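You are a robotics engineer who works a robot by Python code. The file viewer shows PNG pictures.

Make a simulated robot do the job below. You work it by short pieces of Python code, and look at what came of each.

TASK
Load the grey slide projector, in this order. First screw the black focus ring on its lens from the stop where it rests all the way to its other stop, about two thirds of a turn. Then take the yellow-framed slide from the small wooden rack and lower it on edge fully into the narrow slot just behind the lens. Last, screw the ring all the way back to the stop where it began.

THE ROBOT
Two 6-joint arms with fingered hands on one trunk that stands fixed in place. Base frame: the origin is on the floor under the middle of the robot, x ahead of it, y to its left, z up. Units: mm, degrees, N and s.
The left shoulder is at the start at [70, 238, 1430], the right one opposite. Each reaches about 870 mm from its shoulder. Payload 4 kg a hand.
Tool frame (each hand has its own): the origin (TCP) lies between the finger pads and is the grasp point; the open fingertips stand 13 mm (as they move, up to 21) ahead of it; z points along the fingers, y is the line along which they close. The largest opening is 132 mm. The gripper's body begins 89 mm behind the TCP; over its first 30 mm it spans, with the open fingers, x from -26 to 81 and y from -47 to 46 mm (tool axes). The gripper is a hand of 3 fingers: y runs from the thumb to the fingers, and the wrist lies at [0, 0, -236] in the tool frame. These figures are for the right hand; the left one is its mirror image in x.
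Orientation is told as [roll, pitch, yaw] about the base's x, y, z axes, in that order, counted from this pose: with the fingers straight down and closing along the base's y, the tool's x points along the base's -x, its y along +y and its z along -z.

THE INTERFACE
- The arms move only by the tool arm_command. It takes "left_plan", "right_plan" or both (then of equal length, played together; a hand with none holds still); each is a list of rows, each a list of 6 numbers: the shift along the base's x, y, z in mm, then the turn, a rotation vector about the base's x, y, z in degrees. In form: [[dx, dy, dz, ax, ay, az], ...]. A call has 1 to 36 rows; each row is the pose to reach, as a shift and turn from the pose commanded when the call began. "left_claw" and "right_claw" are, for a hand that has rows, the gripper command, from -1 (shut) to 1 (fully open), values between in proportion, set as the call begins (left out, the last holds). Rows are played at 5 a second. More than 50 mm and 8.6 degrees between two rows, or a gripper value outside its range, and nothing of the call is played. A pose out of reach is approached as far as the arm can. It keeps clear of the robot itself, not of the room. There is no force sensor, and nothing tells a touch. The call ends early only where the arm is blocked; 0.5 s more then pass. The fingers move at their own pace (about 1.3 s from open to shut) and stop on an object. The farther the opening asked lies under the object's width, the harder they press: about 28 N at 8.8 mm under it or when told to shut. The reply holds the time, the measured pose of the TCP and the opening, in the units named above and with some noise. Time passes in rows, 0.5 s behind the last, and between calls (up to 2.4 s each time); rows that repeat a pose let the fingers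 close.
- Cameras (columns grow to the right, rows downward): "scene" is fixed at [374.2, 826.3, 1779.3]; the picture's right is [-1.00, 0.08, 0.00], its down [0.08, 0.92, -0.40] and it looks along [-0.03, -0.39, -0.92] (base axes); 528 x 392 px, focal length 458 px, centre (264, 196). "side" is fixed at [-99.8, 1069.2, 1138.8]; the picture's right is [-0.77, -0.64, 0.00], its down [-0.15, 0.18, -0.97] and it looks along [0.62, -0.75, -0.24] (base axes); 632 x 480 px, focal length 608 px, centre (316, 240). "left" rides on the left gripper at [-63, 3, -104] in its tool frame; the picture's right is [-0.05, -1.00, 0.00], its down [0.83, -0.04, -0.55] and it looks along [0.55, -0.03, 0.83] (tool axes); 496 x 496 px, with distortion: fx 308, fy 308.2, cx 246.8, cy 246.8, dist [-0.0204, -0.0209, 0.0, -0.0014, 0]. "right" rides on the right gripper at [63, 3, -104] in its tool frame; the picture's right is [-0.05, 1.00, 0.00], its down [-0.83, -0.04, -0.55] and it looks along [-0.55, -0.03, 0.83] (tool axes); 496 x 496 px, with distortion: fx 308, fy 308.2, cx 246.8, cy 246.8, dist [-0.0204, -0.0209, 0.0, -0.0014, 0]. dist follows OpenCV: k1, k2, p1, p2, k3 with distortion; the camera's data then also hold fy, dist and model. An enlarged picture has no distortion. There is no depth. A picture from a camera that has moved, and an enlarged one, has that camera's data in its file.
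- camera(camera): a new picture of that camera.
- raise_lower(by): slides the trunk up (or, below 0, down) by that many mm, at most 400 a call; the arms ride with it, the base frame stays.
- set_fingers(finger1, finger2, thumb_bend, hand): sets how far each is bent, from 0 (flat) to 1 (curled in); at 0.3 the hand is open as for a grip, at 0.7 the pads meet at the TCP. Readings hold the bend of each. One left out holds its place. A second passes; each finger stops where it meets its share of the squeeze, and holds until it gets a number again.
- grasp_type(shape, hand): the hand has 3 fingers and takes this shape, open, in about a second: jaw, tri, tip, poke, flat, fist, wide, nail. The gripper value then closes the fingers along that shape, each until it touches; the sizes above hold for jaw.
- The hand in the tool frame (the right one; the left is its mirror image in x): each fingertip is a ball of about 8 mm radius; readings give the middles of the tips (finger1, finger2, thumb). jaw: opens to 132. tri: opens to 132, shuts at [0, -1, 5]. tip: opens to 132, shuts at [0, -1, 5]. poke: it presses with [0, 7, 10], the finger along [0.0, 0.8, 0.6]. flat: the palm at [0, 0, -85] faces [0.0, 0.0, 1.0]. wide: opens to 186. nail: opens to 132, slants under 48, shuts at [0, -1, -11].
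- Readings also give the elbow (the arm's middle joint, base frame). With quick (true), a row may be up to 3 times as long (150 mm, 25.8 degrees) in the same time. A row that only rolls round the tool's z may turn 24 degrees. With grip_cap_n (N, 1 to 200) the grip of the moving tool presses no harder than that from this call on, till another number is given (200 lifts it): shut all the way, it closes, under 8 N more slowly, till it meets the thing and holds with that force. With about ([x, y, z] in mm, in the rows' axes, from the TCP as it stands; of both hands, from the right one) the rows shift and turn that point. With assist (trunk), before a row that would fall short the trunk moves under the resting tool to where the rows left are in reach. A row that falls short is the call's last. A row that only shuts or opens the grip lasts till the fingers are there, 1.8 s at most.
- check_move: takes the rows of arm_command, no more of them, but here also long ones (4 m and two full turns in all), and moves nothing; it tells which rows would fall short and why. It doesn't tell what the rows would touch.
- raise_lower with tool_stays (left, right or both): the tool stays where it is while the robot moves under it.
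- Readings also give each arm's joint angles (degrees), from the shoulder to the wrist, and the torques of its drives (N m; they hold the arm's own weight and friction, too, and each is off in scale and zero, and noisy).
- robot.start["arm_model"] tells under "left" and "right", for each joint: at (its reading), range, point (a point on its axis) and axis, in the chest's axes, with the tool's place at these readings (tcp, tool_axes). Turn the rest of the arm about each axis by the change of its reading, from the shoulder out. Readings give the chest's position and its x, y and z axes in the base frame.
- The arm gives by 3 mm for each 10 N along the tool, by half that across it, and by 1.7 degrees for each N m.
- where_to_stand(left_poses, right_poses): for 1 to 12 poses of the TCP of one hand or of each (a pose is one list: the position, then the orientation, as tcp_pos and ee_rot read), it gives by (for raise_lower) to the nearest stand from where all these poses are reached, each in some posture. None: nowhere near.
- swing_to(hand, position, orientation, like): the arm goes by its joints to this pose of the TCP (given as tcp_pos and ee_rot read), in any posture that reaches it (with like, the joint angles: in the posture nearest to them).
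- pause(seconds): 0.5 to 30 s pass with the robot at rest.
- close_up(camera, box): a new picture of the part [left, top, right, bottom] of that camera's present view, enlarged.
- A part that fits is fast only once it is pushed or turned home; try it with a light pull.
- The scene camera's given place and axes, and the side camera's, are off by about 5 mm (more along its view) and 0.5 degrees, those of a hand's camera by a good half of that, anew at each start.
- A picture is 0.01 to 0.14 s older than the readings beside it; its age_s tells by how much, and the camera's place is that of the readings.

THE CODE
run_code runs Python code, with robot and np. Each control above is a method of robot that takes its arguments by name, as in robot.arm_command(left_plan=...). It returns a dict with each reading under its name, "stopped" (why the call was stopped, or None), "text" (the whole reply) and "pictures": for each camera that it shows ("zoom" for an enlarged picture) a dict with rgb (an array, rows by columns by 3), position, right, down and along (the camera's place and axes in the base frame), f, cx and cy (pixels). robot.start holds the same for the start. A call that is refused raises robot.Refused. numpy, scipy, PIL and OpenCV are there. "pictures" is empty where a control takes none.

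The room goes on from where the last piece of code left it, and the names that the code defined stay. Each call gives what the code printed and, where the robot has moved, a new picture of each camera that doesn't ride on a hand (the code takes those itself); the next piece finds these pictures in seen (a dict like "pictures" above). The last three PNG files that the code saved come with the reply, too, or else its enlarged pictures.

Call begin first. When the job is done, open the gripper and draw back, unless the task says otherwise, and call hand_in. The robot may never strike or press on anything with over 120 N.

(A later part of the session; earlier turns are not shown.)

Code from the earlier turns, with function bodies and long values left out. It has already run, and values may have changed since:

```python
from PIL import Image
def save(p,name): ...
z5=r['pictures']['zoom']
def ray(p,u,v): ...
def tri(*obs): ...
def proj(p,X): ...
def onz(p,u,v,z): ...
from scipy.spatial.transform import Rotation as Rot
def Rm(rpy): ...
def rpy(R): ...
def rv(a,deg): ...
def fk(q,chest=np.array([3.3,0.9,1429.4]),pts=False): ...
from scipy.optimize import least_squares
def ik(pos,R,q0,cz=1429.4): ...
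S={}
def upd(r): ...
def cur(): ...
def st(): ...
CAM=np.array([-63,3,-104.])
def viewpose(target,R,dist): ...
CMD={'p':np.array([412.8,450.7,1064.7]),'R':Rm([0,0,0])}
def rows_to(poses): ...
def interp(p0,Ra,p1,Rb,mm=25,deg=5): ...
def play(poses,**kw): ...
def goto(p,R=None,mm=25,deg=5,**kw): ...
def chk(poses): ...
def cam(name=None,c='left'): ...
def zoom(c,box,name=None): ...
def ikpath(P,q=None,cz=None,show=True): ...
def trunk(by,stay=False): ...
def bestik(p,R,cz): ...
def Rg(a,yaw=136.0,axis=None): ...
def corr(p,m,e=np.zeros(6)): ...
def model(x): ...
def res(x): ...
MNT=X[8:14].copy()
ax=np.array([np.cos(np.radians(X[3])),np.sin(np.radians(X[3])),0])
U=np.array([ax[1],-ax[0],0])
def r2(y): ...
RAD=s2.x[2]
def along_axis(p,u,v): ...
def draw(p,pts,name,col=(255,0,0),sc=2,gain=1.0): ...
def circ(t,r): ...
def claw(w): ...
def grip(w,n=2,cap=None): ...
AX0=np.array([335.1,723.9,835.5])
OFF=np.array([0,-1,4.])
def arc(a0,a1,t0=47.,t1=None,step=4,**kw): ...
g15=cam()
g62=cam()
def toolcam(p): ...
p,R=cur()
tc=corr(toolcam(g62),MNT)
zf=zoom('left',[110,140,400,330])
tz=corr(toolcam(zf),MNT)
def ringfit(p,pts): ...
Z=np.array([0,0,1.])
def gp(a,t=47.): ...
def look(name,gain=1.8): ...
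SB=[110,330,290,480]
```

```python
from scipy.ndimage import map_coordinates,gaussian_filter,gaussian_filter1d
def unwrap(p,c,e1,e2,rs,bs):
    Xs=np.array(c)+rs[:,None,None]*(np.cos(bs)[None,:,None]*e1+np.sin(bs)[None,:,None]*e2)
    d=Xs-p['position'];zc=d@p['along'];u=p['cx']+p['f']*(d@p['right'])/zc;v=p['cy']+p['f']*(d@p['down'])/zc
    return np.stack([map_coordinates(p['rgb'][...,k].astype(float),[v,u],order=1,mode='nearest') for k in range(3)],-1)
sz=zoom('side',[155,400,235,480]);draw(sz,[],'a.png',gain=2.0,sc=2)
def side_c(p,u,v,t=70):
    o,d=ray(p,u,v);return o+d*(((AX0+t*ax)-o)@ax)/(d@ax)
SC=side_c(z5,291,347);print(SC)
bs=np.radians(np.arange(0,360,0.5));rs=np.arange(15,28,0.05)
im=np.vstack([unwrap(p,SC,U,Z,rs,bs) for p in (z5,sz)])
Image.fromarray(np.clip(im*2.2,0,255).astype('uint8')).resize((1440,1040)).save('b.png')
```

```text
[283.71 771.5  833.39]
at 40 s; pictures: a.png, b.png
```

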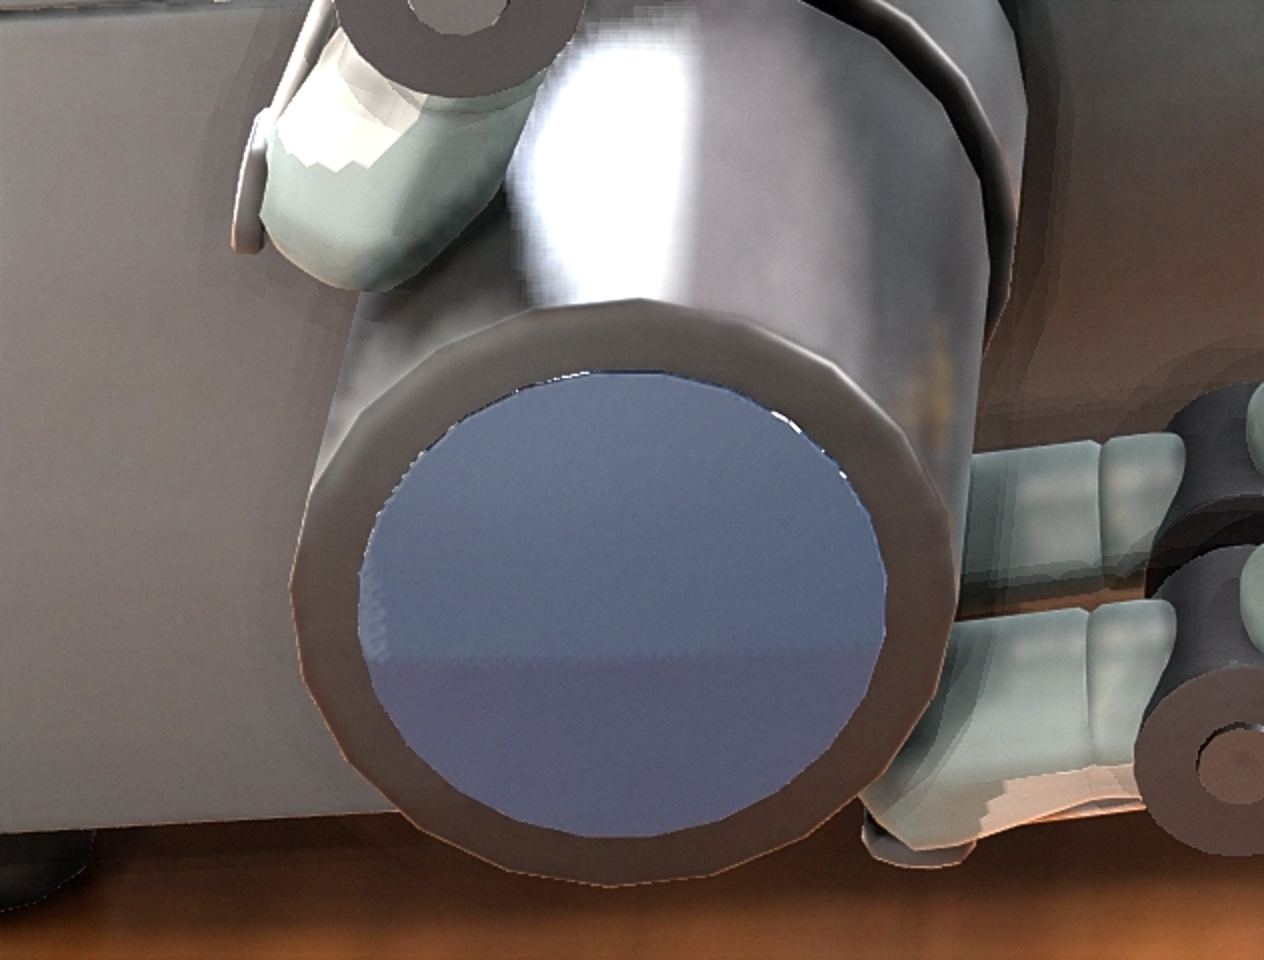

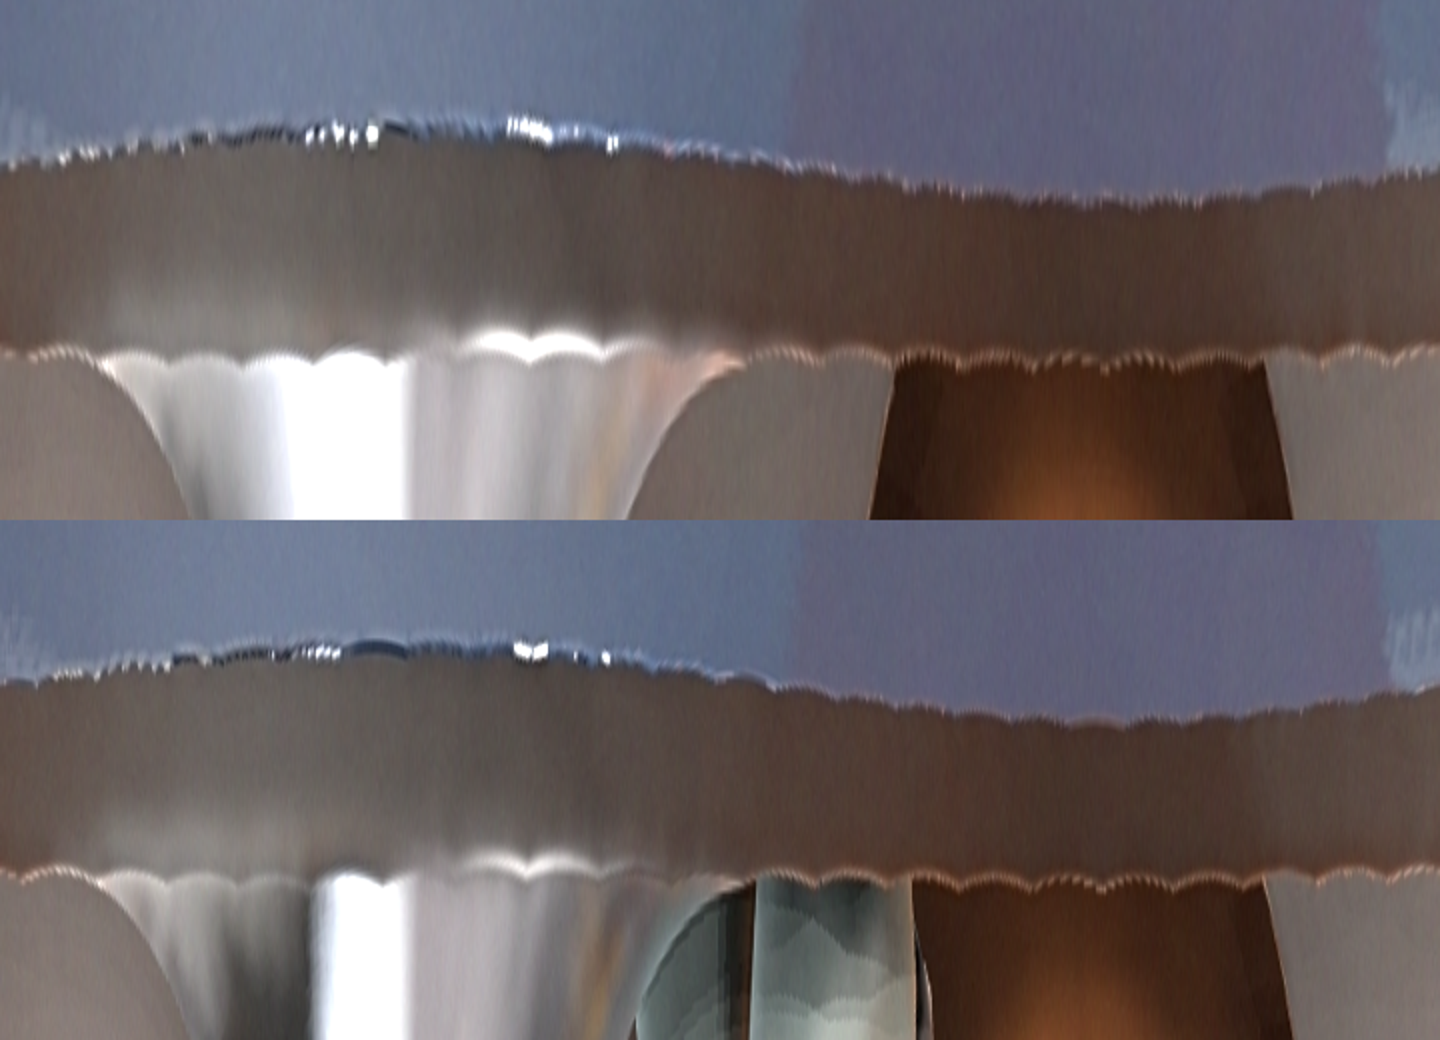

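```python
def edge_r(p,c,r0,r1,mode):
    bs=np.radians(np.arange(0,360,0.5));rs=np.arange(r0,r1,0.03)
    im=unwrap(p,c,U,Z,rs,bs)
    if mode=='glass':
        g=gaussian_filter(im[...,2]-im[...,0]*0.8,(3,1));d=-np.gradient(g,axis=0)
    else:
        g=gaussian_filter(im,(3,1,0));d=np.linalg.norm(np.gradient(g,axis=0),axis=2)
    return bs,rs[np.argmax(d,0)],d.max(0)
def harm(bs,r,N,mask):
    A=np.c_[np.ones_like(bs),np.cos(bs),np.sin(bs),np.cos(2*bs),np.sin(2*bs),np.cos(3*bs),np.sin(3*bs),np.cos(N*bs),np.sin(N*bs)]
    w=mask.astype(float)
    for it in range(8):
        x=np.linalg.lstsq(A*w[:,None],r*w,rcond=None)[0];e=r-A@x;w=mask/np.sqrt(1+(e/0.08)**2)
    return np.hypot(x[-2],x[-1]),(-np.degrees(np.arctan2(x[-1],x[-2]))/N)%(360/N),x
def recenter(p,c):
    for it in range(2):
        bs,r,w=edge_r(p,c,15.5,22,'glass');m=np.ones(len(bs),bool)
        x=harm(bs,r,24,m)[2];c=c+x[1]*U+x[2]*Z
    return c,x[0]
for p in (z5,sz):
    c,rg=recenter(p,SC);print(c,rg)
    bs,r,w=edge_r(p,c,rg-1,rg+1,'glass');m=(np.degrees(bs)>170)|(np.degrees(bs)<10)
    print([(N,round(harm(bs,r,N,m)[0],3),round(harm(bs,r,N,m)[1],1)) for N in (16,18,20,22,24,26,28,32)])
    bs,r,w=edge_r(p,c+0.9*Z,22.6,25,'o');m=np.ones(len(bs),bool)
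    print([(N,round(harm(bs,r,N,m)[0],3),round(harm(bs,r,N,m)[1],1)) for N in (18,20,24)])
```

```text
[283.79 771.58 832.51] 19.090961170470816
[(16, np.float64(0.003), np.float64(21.5)), (18, np.float64(0.006), np.float64(3.0)), (20, np.float64(0.002), np.float64(10.2)), (22, np.float64(0.01), np.float64(16.2)), (24, np.float64(0.066), np.float64(14.9)), (26, np.float64(0.005), np.float64(11.6)), (28, np.float64(0.01), np.float64(0.1)), (32, np.float64(0.007), np.float64(0.6))]
[(18, np.float64(0.03), np.float64(13.1)), (20, np.float64(0.116), np.float64(11.6)), (24, np.float64(0.033), np.float64(14.8))]
[283.78 771.57 832.48] 19.069463118341073
[(16, np.float64(0.005), np.float64(7.2)), (18, np.float64(0.006), np.float64(4.1)), (20, np.float64(0.01), np.float64(4.1)), (22, np.float64(0.012), np.float64(3.4)), (24, np.float64(0.066), np.float64(3.6)), (26, np.float64(0.006), np.float64(3.1)), (28, np.float64(0.009), np.float64(3.6)), (32, np.float64(0.007), np.float64(3.0))]
[(18, np.float64(0.027), np.float64(16.1)), (20, np.float64(0.118), np.float64(13.0)), (24, np.float64(0.007), np.float64(5.9))]
at 40 s; pictures: none, as the robot has not moved
```

```python
def phases(p,c=None):
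    c,rg=recenter(p,SC if c is None else c)
    bs,r,w=edge_r(p,c,rg-1,rg+1,'glass');m=(np.degrees(bs)>170)|(np.degrees(bs)<10)
    a1,g,_=harm(bs,r,24,m)
    bs,r,w=edge_r(p,c+0.9*Z,22.6,25,'o');m=np.ones(len(bs),bool)
    a2,o,_=harm(bs,r,20,m)
    return g,o,a1,a2,c
G0,O0,_,_,C0=phases(z5)
LOG=[]
def ring(expect,p=None):
    p=p or zoom('side',[155,400,235,480])
    g,o,a1,a2,c=phases(p)
    th=np.arange(expect-60,expect+30,0.1)
    e=((th+G0-g+7.5)%15-7.5)**2+((th+O0-o+9)%18-9)**2
    i=np.argmin(e);print('ring angle %.1f (expected %.1f) misfit %.1f amp %.3f %.3f  centre dU %.2f dz %.2f'%(th[i],expect,np.sqrt(e[i]),a1,a2,(c-C0)@U,(c-C0)[2]))
    LOG.append((th[i],p));return th[i]
TH=ring(20,sz)
arc(-44,-15,48.3,48.5,step=3);st();print(S['left_joint torques']);TH=ring(TH+29)
look('a.png')
def rel(): grip(66,4)
rel();TH=ring(TH)
arc(-15,-66,48.5,48.5,step=5);arc(-66,-64,48.5,48.5)
grip(0,7,cap=10)
arc(-64,-15,48.5,49,step=3);st();print(S['left_joint torques']);TH=ring(TH+49)
look('b.png');
```

```text
ring angle 19.0 (expected 20.0) misfit 0.5 amp 0.066 0.118  centre dU -0.01 dz -0.03
t 42.6 pos [301.2, 757.8, 842.4] rot [-15.0, -0.1, 134.8] w 43.9 q [-25.9, 70.5, 0.0, 60.1, 82.7, -43.3, -165.9] cz 1349.4 stop None
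[2.46, 14.95, 1.47, -2.83, -0.55, 0.18, 0.14]
ring angle 47.3 (expected 48.0) misfit 0.2 amp 0.067 0.116  centre dU -0.02 dz 0.01
w 65.1 [[-11.6, 39.7, 4.4], [13.1, 40.0, 5.1], [-0.3, -42.4, 4.2]] [0.5, 0.5, 0.5]
ring angle 47.9 (expected 47.3) misfit 0.2 amp 0.068 0.115  centre dU -0.01 dz 0.03
w 44.4 [[-12.0, 29.5, 4.7], [12.6, 29.7, 5.3], [0.0, -29.7, 4.5]] [0.57, 0.57, 0.56]
t 54.0 pos [299.6, 757.9, 841.7] rot [-15.2, 0.1, 134.9] w 44.4 q [-26.3, 70.6, 0.0, 60.1, 83.3, -42.9, -166.2] cz 1349.0 stop None
[2.88, 15.43, 1.42, -1.14, -0.16, 0.46, 0.18]
ring angle 95.4 (expected 96.9) misfit 0.1 amp 0.063 0.108  centre dU -0.01 dz -0.00
at 54 s; pictures: scene, side, a.png, b.png
```

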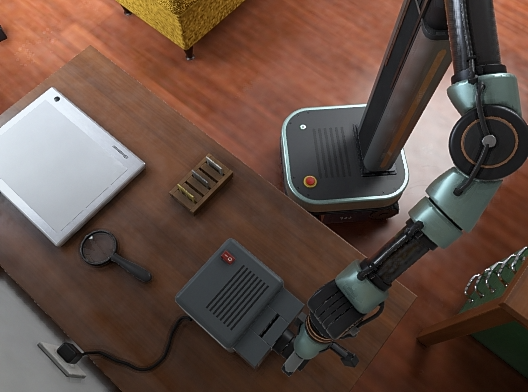

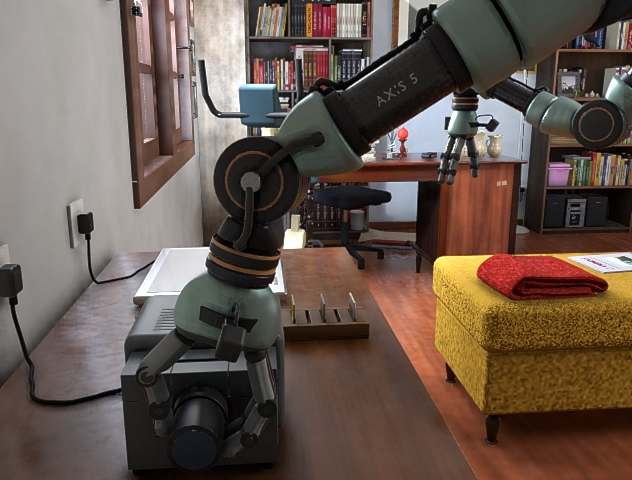

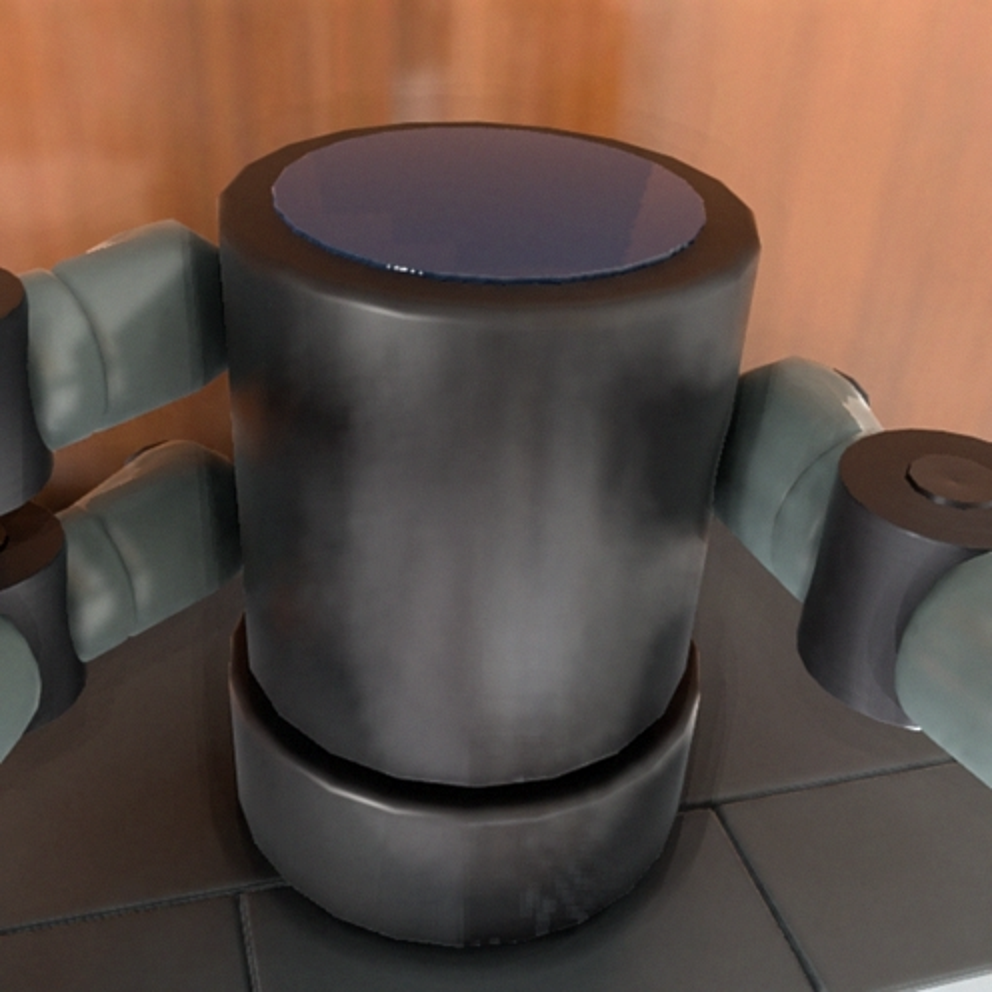

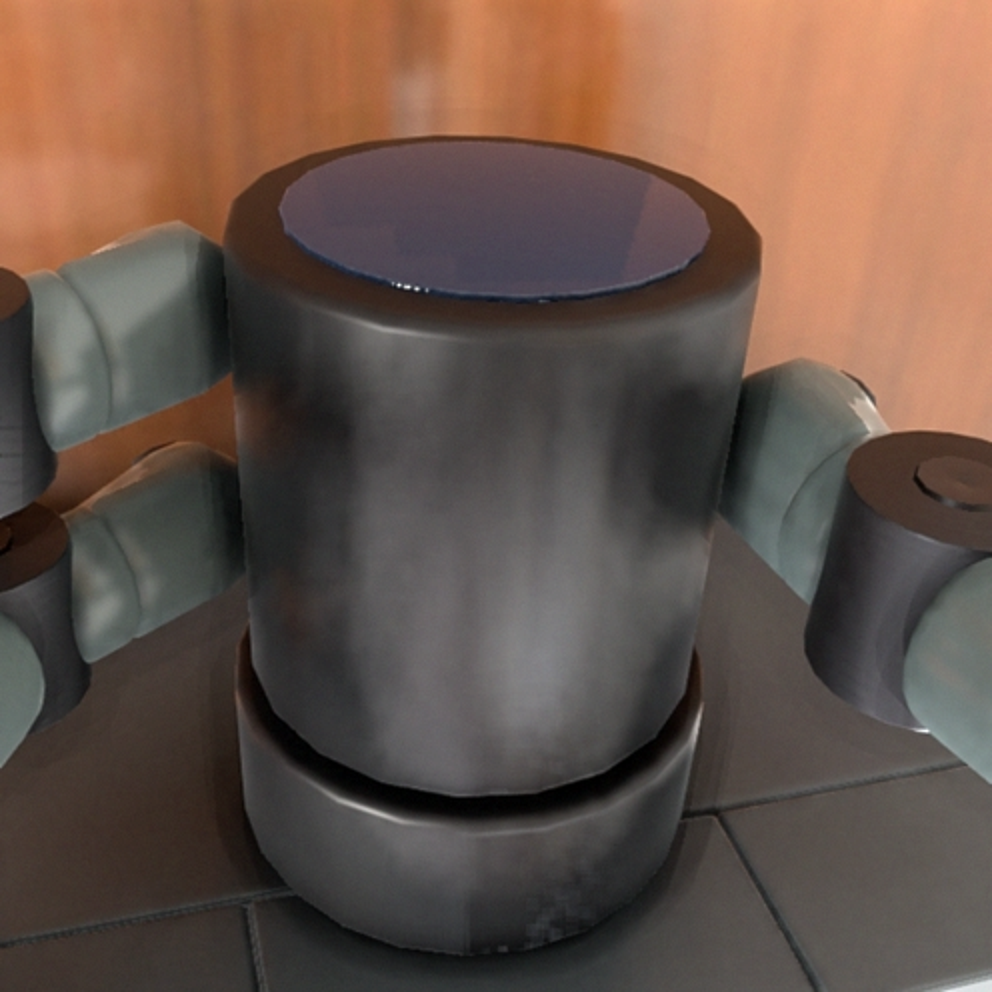

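```python
T=48.
rel();TH=ring(TH)
arc(-15,-66,49,T,step=5);arc(-66,-64,T,T);grip(0,7,cap=10)
arc(-64,-15,T,T,step=3);st();TH=ring(TH+48)
rel();TH=ring(TH)
arc(-15,-66,T,T,step=5);arc(-66,-64,T,T);grip(0,7,cap=10)
arc(-64,-40,T,T,step=3);TH=ring(TH+23)
arc(-40,-15,T,T,step=3);st();TH=ring(TH+25)
rel();TH=ring(TH)
```

```text
w 65.6 [[-12.0, 40.9, 4.6], [12.3, 40.9, 5.3], [0.1, -42.1, 4.2]] [0.5, 0.5, 0.5]
ring angle 96.0 (expected 95.4) misfit 0.2 amp 0.065 0.110  centre dU -0.02 dz -0.01
w 42.7 [[-12.0, 30.0, 5.1], [12.1, 30.1, 4.5], [0.7, -29.9, 5.0]] [0.57, 0.57, 0.57]
t 65.6 pos [300.9, 759.0, 841.4] rot [-14.9, -0.1, 134.9] w 43.2 q [-26.1, 70.5, 0.0, 60.1, 83.0, -43.2, -166.1] cz 1349.8 stop None
ring angle 143.7 (expected 144.0) misfit 0.2 amp 0.068 0.120  centre dU -0.02 dz -0.02
w 65.9 [[-12.4, 41.6, 4.7], [12.5, 40.8, 5.2], [-0.4, -41.4, 5.3]] [0.5, 0.5, 0.5]
ring angle 144.1 (expected 143.7) misfit 0.3 amp 0.067 0.121  centre dU -0.02 dz -0.02
w 43.2 [[-12.2, 31.3, 5.2], [11.9, 30.4, 5.5], [-0.1, -29.5, 3.8]] [0.56, 0.56, 0.58]
ring angle 167.0 (expected 167.1) misfit 0.2 amp 0.067 0.116  centre dU -0.02 dz -0.03
t 77.4 pos [302.8, 758.0, 843.2] rot [-15.0, 0.1, 134.9] w 42.5 q [-25.5, 70.3, 0.0, 59.8, 82.6, -43.6, -166.2] cz 1350.7 stop None
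ring angle 191.5 (expected 192.0) misfit 0.2 amp 0.060 0.115  centre dU 0.00 dz 0.03
w 65.4 [[-12.4, 40.5, 4.7], [11.9, 41.1, 4.8], [0.1, -41.7, 3.1]] [0.5, 0.5, 0.5]
ring angle 191.7 (expected 191.5) misfit 0.2 amp 0.057 0.115  centre dU 0.00 dz 0.02
at 79 s; pictures: scene, side, 094_zoom.png, 096_zoom.png, 098_zoom.png
```

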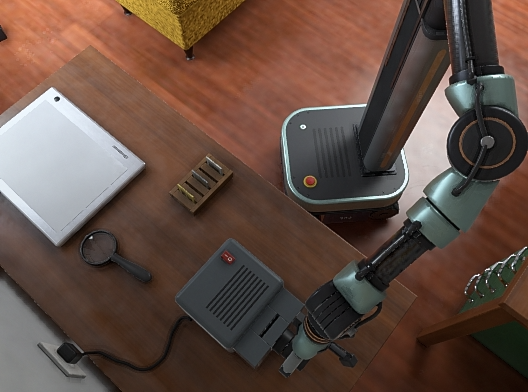

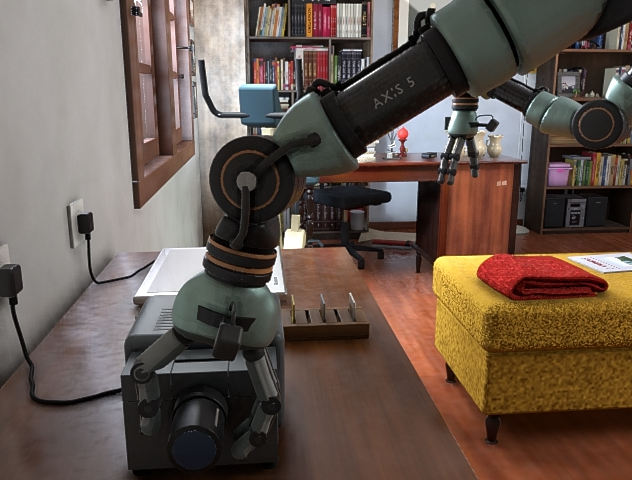

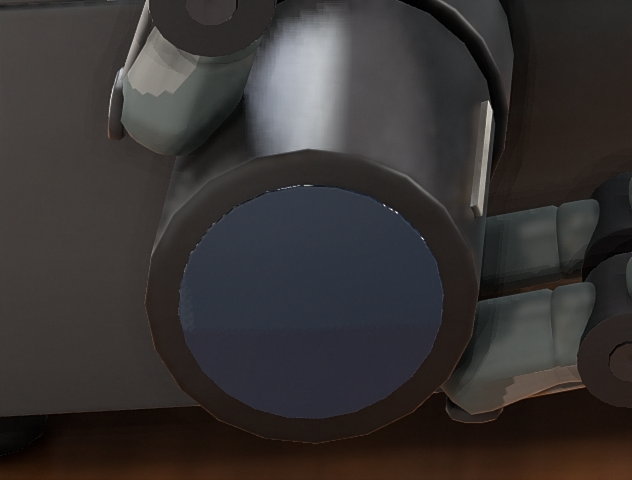

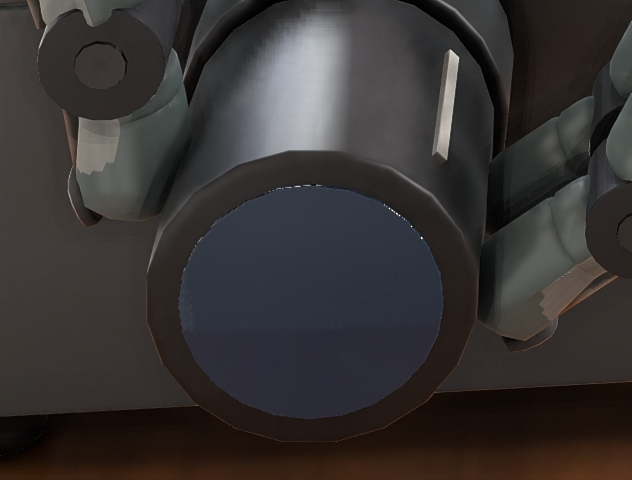

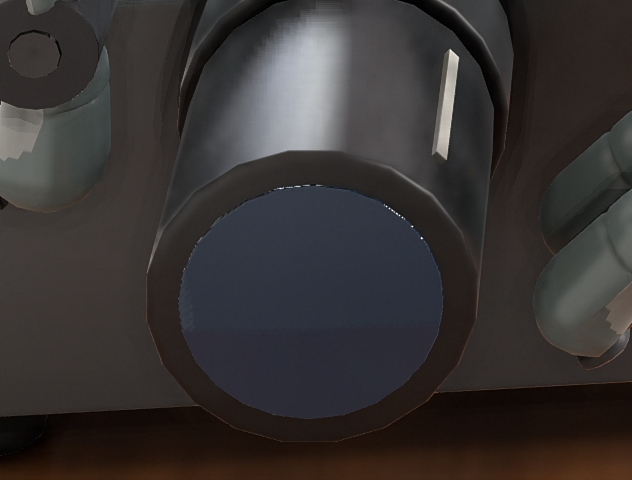

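```python
arc(-15,-66,T,T,step=5);arc(-66,-64,T,T);grip(0,7,cap=10)
A=-64;TH=ring(TH)
while A<-16:
    arc(A,A+7,T,T,step=2.5);A+=7
    t=ring(TH+7);print(A,S['left_ee_rot'],S['left_joint torques'])
    d=t-TH;TH=t
    if d<3.5: print('stalled');break
save(LOG[-1][1],'a.png');look('b.png');
```

```text
w 43.1 [[-12.4, 30.4, 4.7], [11.9, 29.7, 5.0], [0.3, -29.9, 3.9]] [0.57, 0.57, 0.57]
ring angle 191.8 (expected 191.7) misfit 0.5 amp 0.061 0.094  centre dU 0.03 dz -0.06
ring angle 198.7 (expected 198.8) misfit 0.3 amp 0.065 0.115  centre dU 0.02 dz -0.08
-57 [-56.9, -0.2, 135.0] [0.49, 9.99, 1.44, -0.54, -0.36, -0.38, 0.13]
ring angle 205.1 (expected 205.7) misfit 0.2 amp 0.063 0.108  centre dU -0.00 dz -0.06
-50 [-49.9, 0.1, 134.9] [1.31, 11.29, 1.43, -1.42, -0.39, -0.46, 0.15]
ring angle 212.2 (expected 212.1) misfit 0.2 amp 0.067 0.104  centre dU -0.00 dz -0.03
-43 [-43.1, 0.0, 135.0] [3.06, 10.78, 1.46, -2.11, -0.32, -0.08, 0.12]
ring angle 218.7 (expected 219.2) misfit 0.2 amp 0.066 0.115  centre dU -0.01 dz -0.02
-36 [-35.8, 0.0, 135.3] [2.71, 10.73, 1.32, -2.58, -0.2, 0.47, 0.14]
ring angle 226.1 (expected 225.7) misfit 0.1 amp 0.063 0.115  centre dU 0.01 dz 0.00
-29 [-29.0, -0.1, 135.1] [3.64, 10.92, 1.42, -2.46, -0.27, 0.71, 0.07]
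ring angle 232.5 (expected 233.1) misfit 0.4 amp 0.070 0.116  centre dU -0.01 dz -0.01
-22 [-22.0, 0.1, 135.1] [3.12, 13.25, 1.38, -1.36, -0.11, 0.92, 0.15]
ring angle 240.1 (expected 239.5) misfit 0.2 amp 0.061 0.113  centre dU 0.00 dz 0.00
-15 [-14.9, -0.1, 134.9] [3.55, 16.04, 1.45, -1.32, -0.09, 0.71, 0.13]
at 92 s; pictures: scene, side, a.png, b.png
```

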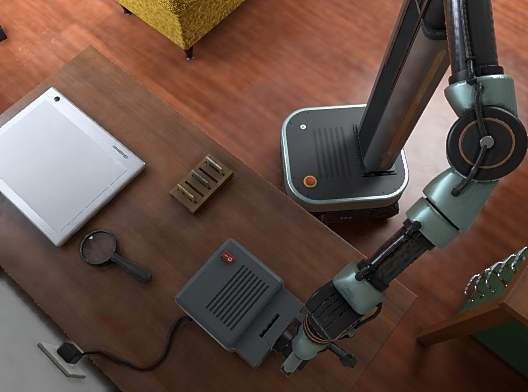

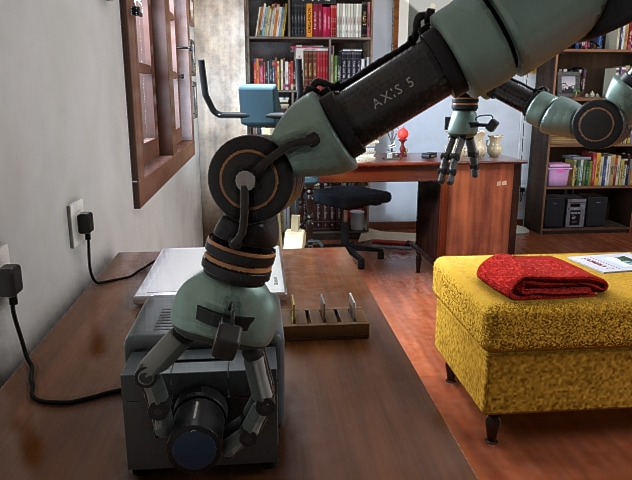

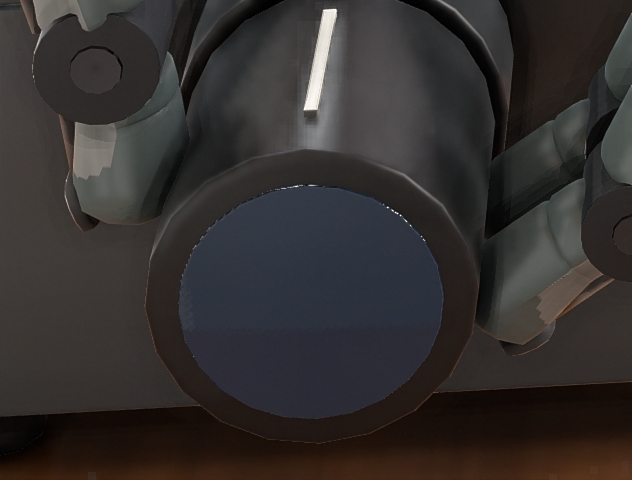

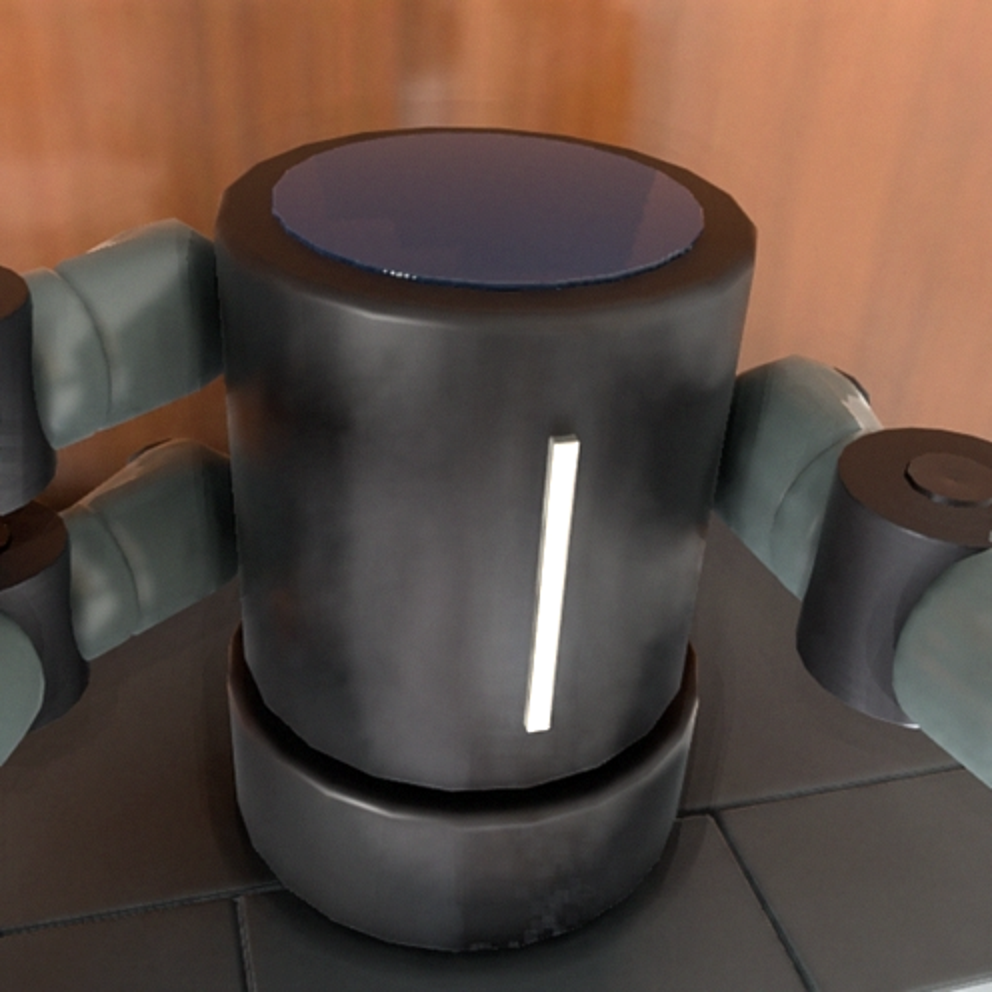

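```python
rel();TH=ring(TH)
arc(-15,-48,T,T,step=5);arc(-48,-46,T,T);grip(0,7,cap=8)
A=-46;TH=ring(TH);n=0
while A<-17:
    arc(A,A+4,T,T,step=2);A+=4
    t=ring(TH+2);print(A,S['left_ee_rot'],S['left_joint torques'])
    d=t-TH;TH=t
    if d<1.5: n+=1
    if n>=2: print('stalled');break
save(LOG[-1][1],'a.png');look('b.png');
```

```text
w 65.4 [[-11.3, 40.9, 5.8], [11.7, 40.8, 5.5], [-1.0, -41.2, 4.0]] [0.5, 0.5, 0.5]
ring angle 240.0 (expected 240.1) misfit 0.2 amp 0.060 0.110  centre dU 0.01 dz 0.00
w 44.0 [[-12.0, 31.6, 5.0], [12.1, 30.4, 5.0], [-0.4, -30.0, 4.1]] [0.56, 0.56, 0.57]
ring angle 240.0 (expected 240.0) misfit 0.2 amp 0.060 0.118  centre dU 0.01 dz -0.04
ring angle 240.0 (expected 242.0) misfit 0.2 amp 0.061 0.120  centre dU 0.01 dz -0.02
-42 [-42.2, -0.1, 134.9] [0.22, 9.44, 1.45, -1.49, -0.13, 0.2, 0.11]
ring angle 240.0 (expected 242.0) misfit 0.2 amp 0.062 0.114  centre dU 0.01 dz -0.02
-38 [-38.1, 0.0, 134.9] [1.27, 9.92, 1.66, -2.14, -0.11, 0.0, 0.14]
stalled
at 101 s; pictures: scene, side, a.png, b.png
```

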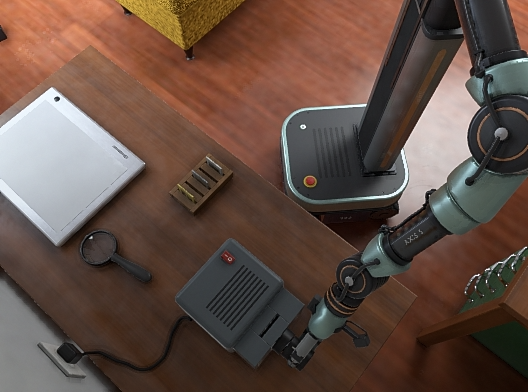

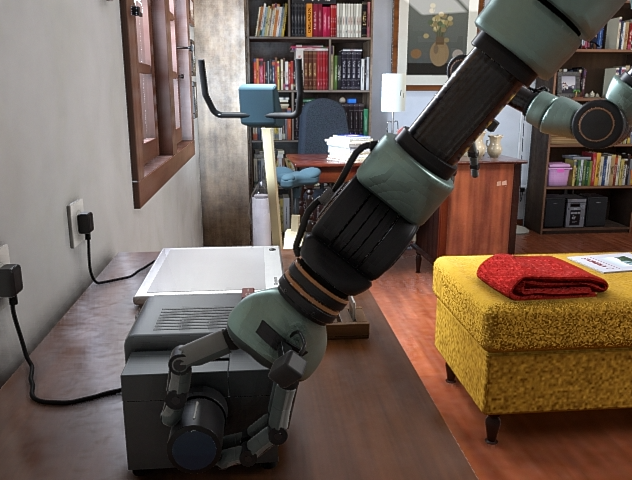

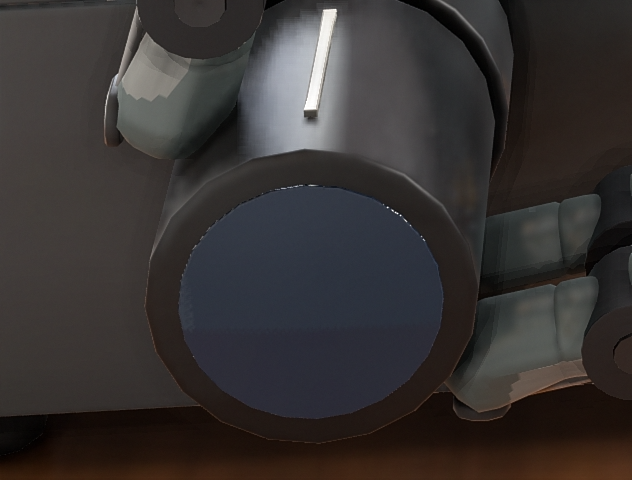

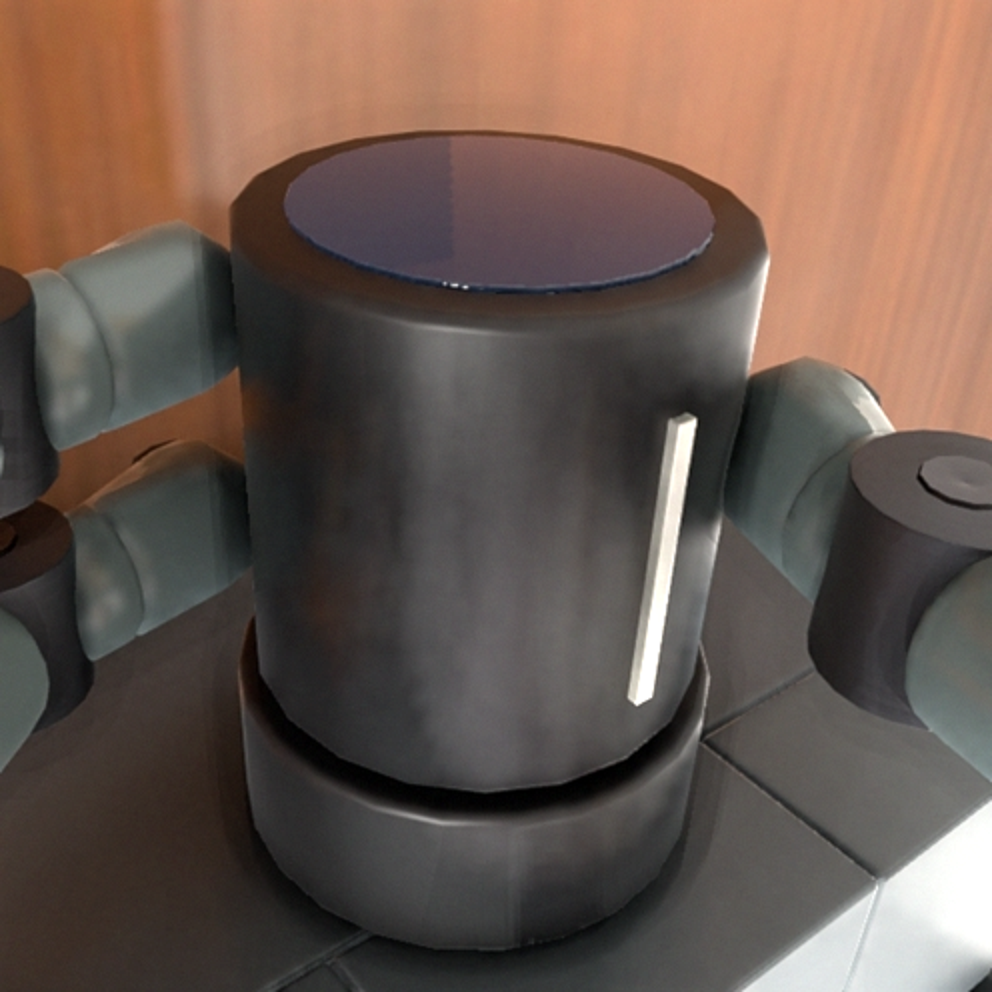

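```python
rel();TH=ring(TH)
arc(A,-30,T,T);grip(100,4)
trunk(140)
TH=ring(TH)
W=[(np.array([298,750,965.]),rv(ax,-20)@Rm([0,0,-185])),(np.array([305,720,965.]),rv(ax,-10)@Rm([0,0,-140])),(np.array([345,660,975.]),Rm([0,0,-90])),(np.array([440,540,965.]),Rm([0,0,-70])),(np.array([490,400,950.]),Rm([0,0,-45]))]
P=[];p,R=CMD['p'],CMD['R']
for w in W:
    P+=interp(p,R,*w,mm=30,deg=6.5);p,R=w
print(len(P));t=robot.check_move(left_plan=rows_to(P))['text'];print(t)
if 'fall short' not in t:
    play(P);st();trunk(-70);robot.pause(seconds=0.5);r1=cam('a.png')
```

```text
w 65.4 [[-11.5, 41.2, 4.9], [12.2, 41.0, 5.9], [0.4, -41.6, 4.2]] [0.5, 0.5, 0.5]
ring angle 240.0 (expected 240.0) misfit 0.3 amp 0.060 0.116  centre dU 0.00 dz -0.02
w 99.4 [[-11.5, 57.9, 6.0], [12.0, 57.5, 6.0], [-0.3, -59.2, 3.9]] [0.4, 0.4, 0.4]
t 108.8 pos [300.9, 755.6, 982.7] rot [-30.1, 0.1, 134.8] w 99.4 q [-49.3, 78.6, 0.0, 72.9, 60.0, -14.7, -126.0] cz 1490.3 stop None
ring angle 240.1 (expected 240.0) misfit 0.3 amp 0.061 0.110  centre dU 0.00 dz 0.03
34
left hand would fall short: row 34 (row 34: joint 6 at its end (1 is at the shoulder); short by 12.0 mm and 138.0 degrees; another posture of the arm reaches the last pose; with assist the robot looks for a place from which the rows are in reach)
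left fingertips at the last pose, as now bent (base frame): [[538.0, 431.0, 945.0], [521.0, 448.0, 945.0], [447.0, 356.0, 947.0]]
at 109 s; pictures: scene, side, 133_zoom.png, 137_zoom.png
```

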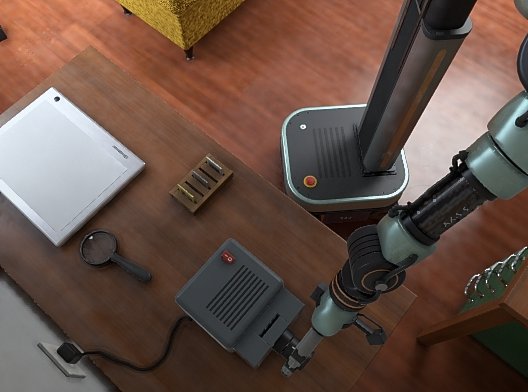

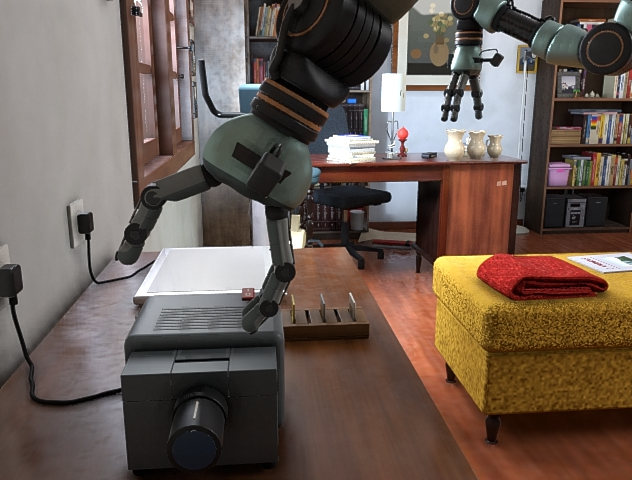

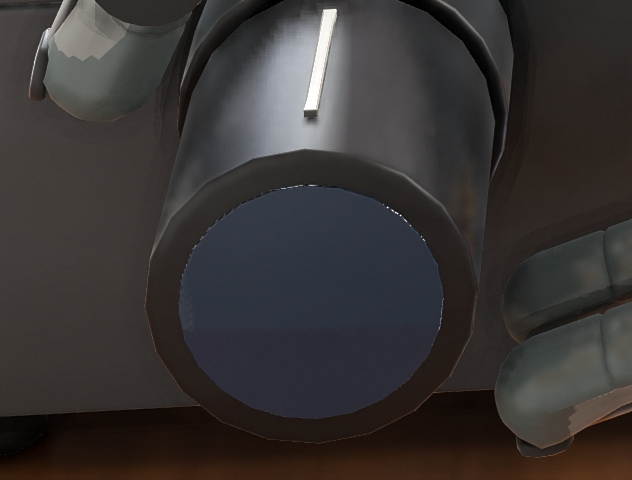

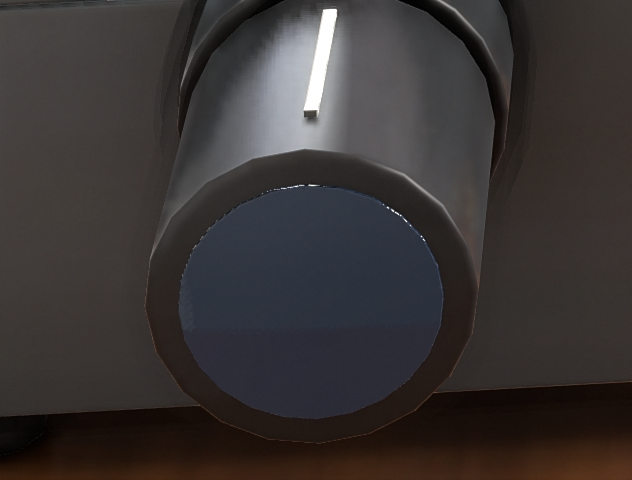

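```python
def safe(p,R=None,mm=25,deg=5,**kw):
    if R is None:R=CMD['R']
    P=interp(CMD['p'],CMD['R'],np.array(p,float),R,mm,deg)
    t=robot.check_move(left_plan=rows_to(P[:36]))['text']
    if 'fall short' in t: print(t);return False
    return play(P,**kw)
ok=True
for w in W:
    ok=safe(*w)
    if not ok:break
st()
if ok:
    trunk(-80);robot.pause(seconds=0.5);r1=cam('a.png')
```

```text
t 120.4 pos [488.5, 398.4, 949.8] rot [0.1, 0.0, -45.1] w 99.5 q [14.3, 21.9, 0.0, 76.1, 21.1, -91.2, 39.9] cz 1489.2 stop None
t 121.9 pos [490.0, 398.3, 869.5] rot [0.0, 0.1, -45.1] w 99.5 q [14.3, 22.0, 0.0, 76.0, 21.2, -91.2, 39.7] cz 1409.7 stop None
at 122 s; pictures: scene, side, a.png
```

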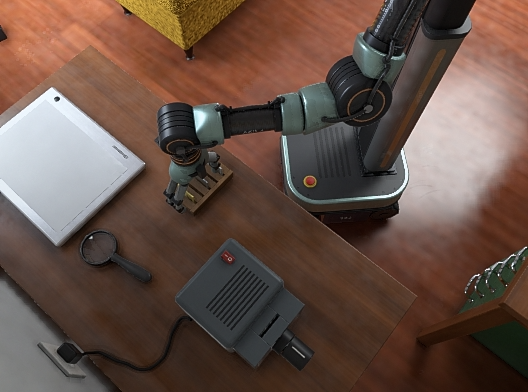

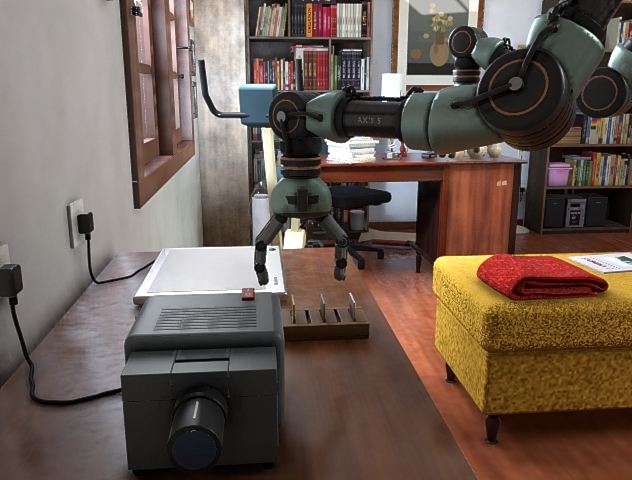

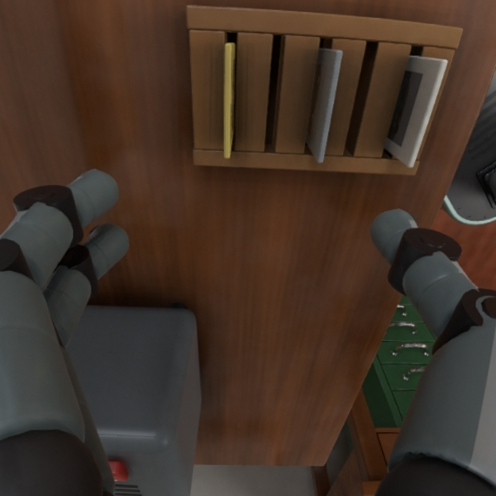

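```python
def avgpose(n=4):
    ps=[];Rs=[]
    for i in range(n):
        upd(robot.pause(seconds=0.5));p,R=cur();ps.append(p);Rs.append(R)
    return np.mean(ps,0),Rot.from_matrix(Rs).mean().as_matrix()
def withpose(pic,p,R):
    q=corr(toolcam(pic),MNT)
    q['position']=p+R@q['position']
    for k in('right','down','along'): q[k]=R@q[k]
    return q
pa=avgpose();print(pa[0],CMD['p'],rpy(pa[1]))
ya=withpose(zoom('left',[150,20,310,180]),*pa);draw(ya,[],'a.png')
grip(60,2)
safe([540,360,860.]);pb=avgpose();print(pb[0],CMD['p'],rpy(pb[1]))
c=proj(withpose(r1,*pb),[518,381,810]);print(c)
yb=withpose(zoom('left',[c[0]-80,c[1]-80,c[0]+80,c[1]+80]),*pb);draw(yb,[],'b.png')
```

```text
[489.92 397.8  869.3 ] [490. 400. 870.] [ -0.1    0.08 -45.1 ]
w 59.4 [[-11.9, 36.9, 5.1], [12.2, 38.6, 4.7], [-0.1, -39.5, 4.0]] [0.52, 0.52, 0.52]
[537.67 358.12 858.9 ] [540. 360. 860.] [ -0.08   0.1  -45.1 ]
[238.64 231.56]
at 130 s; pictures: scene, side, a.png, b.png
```

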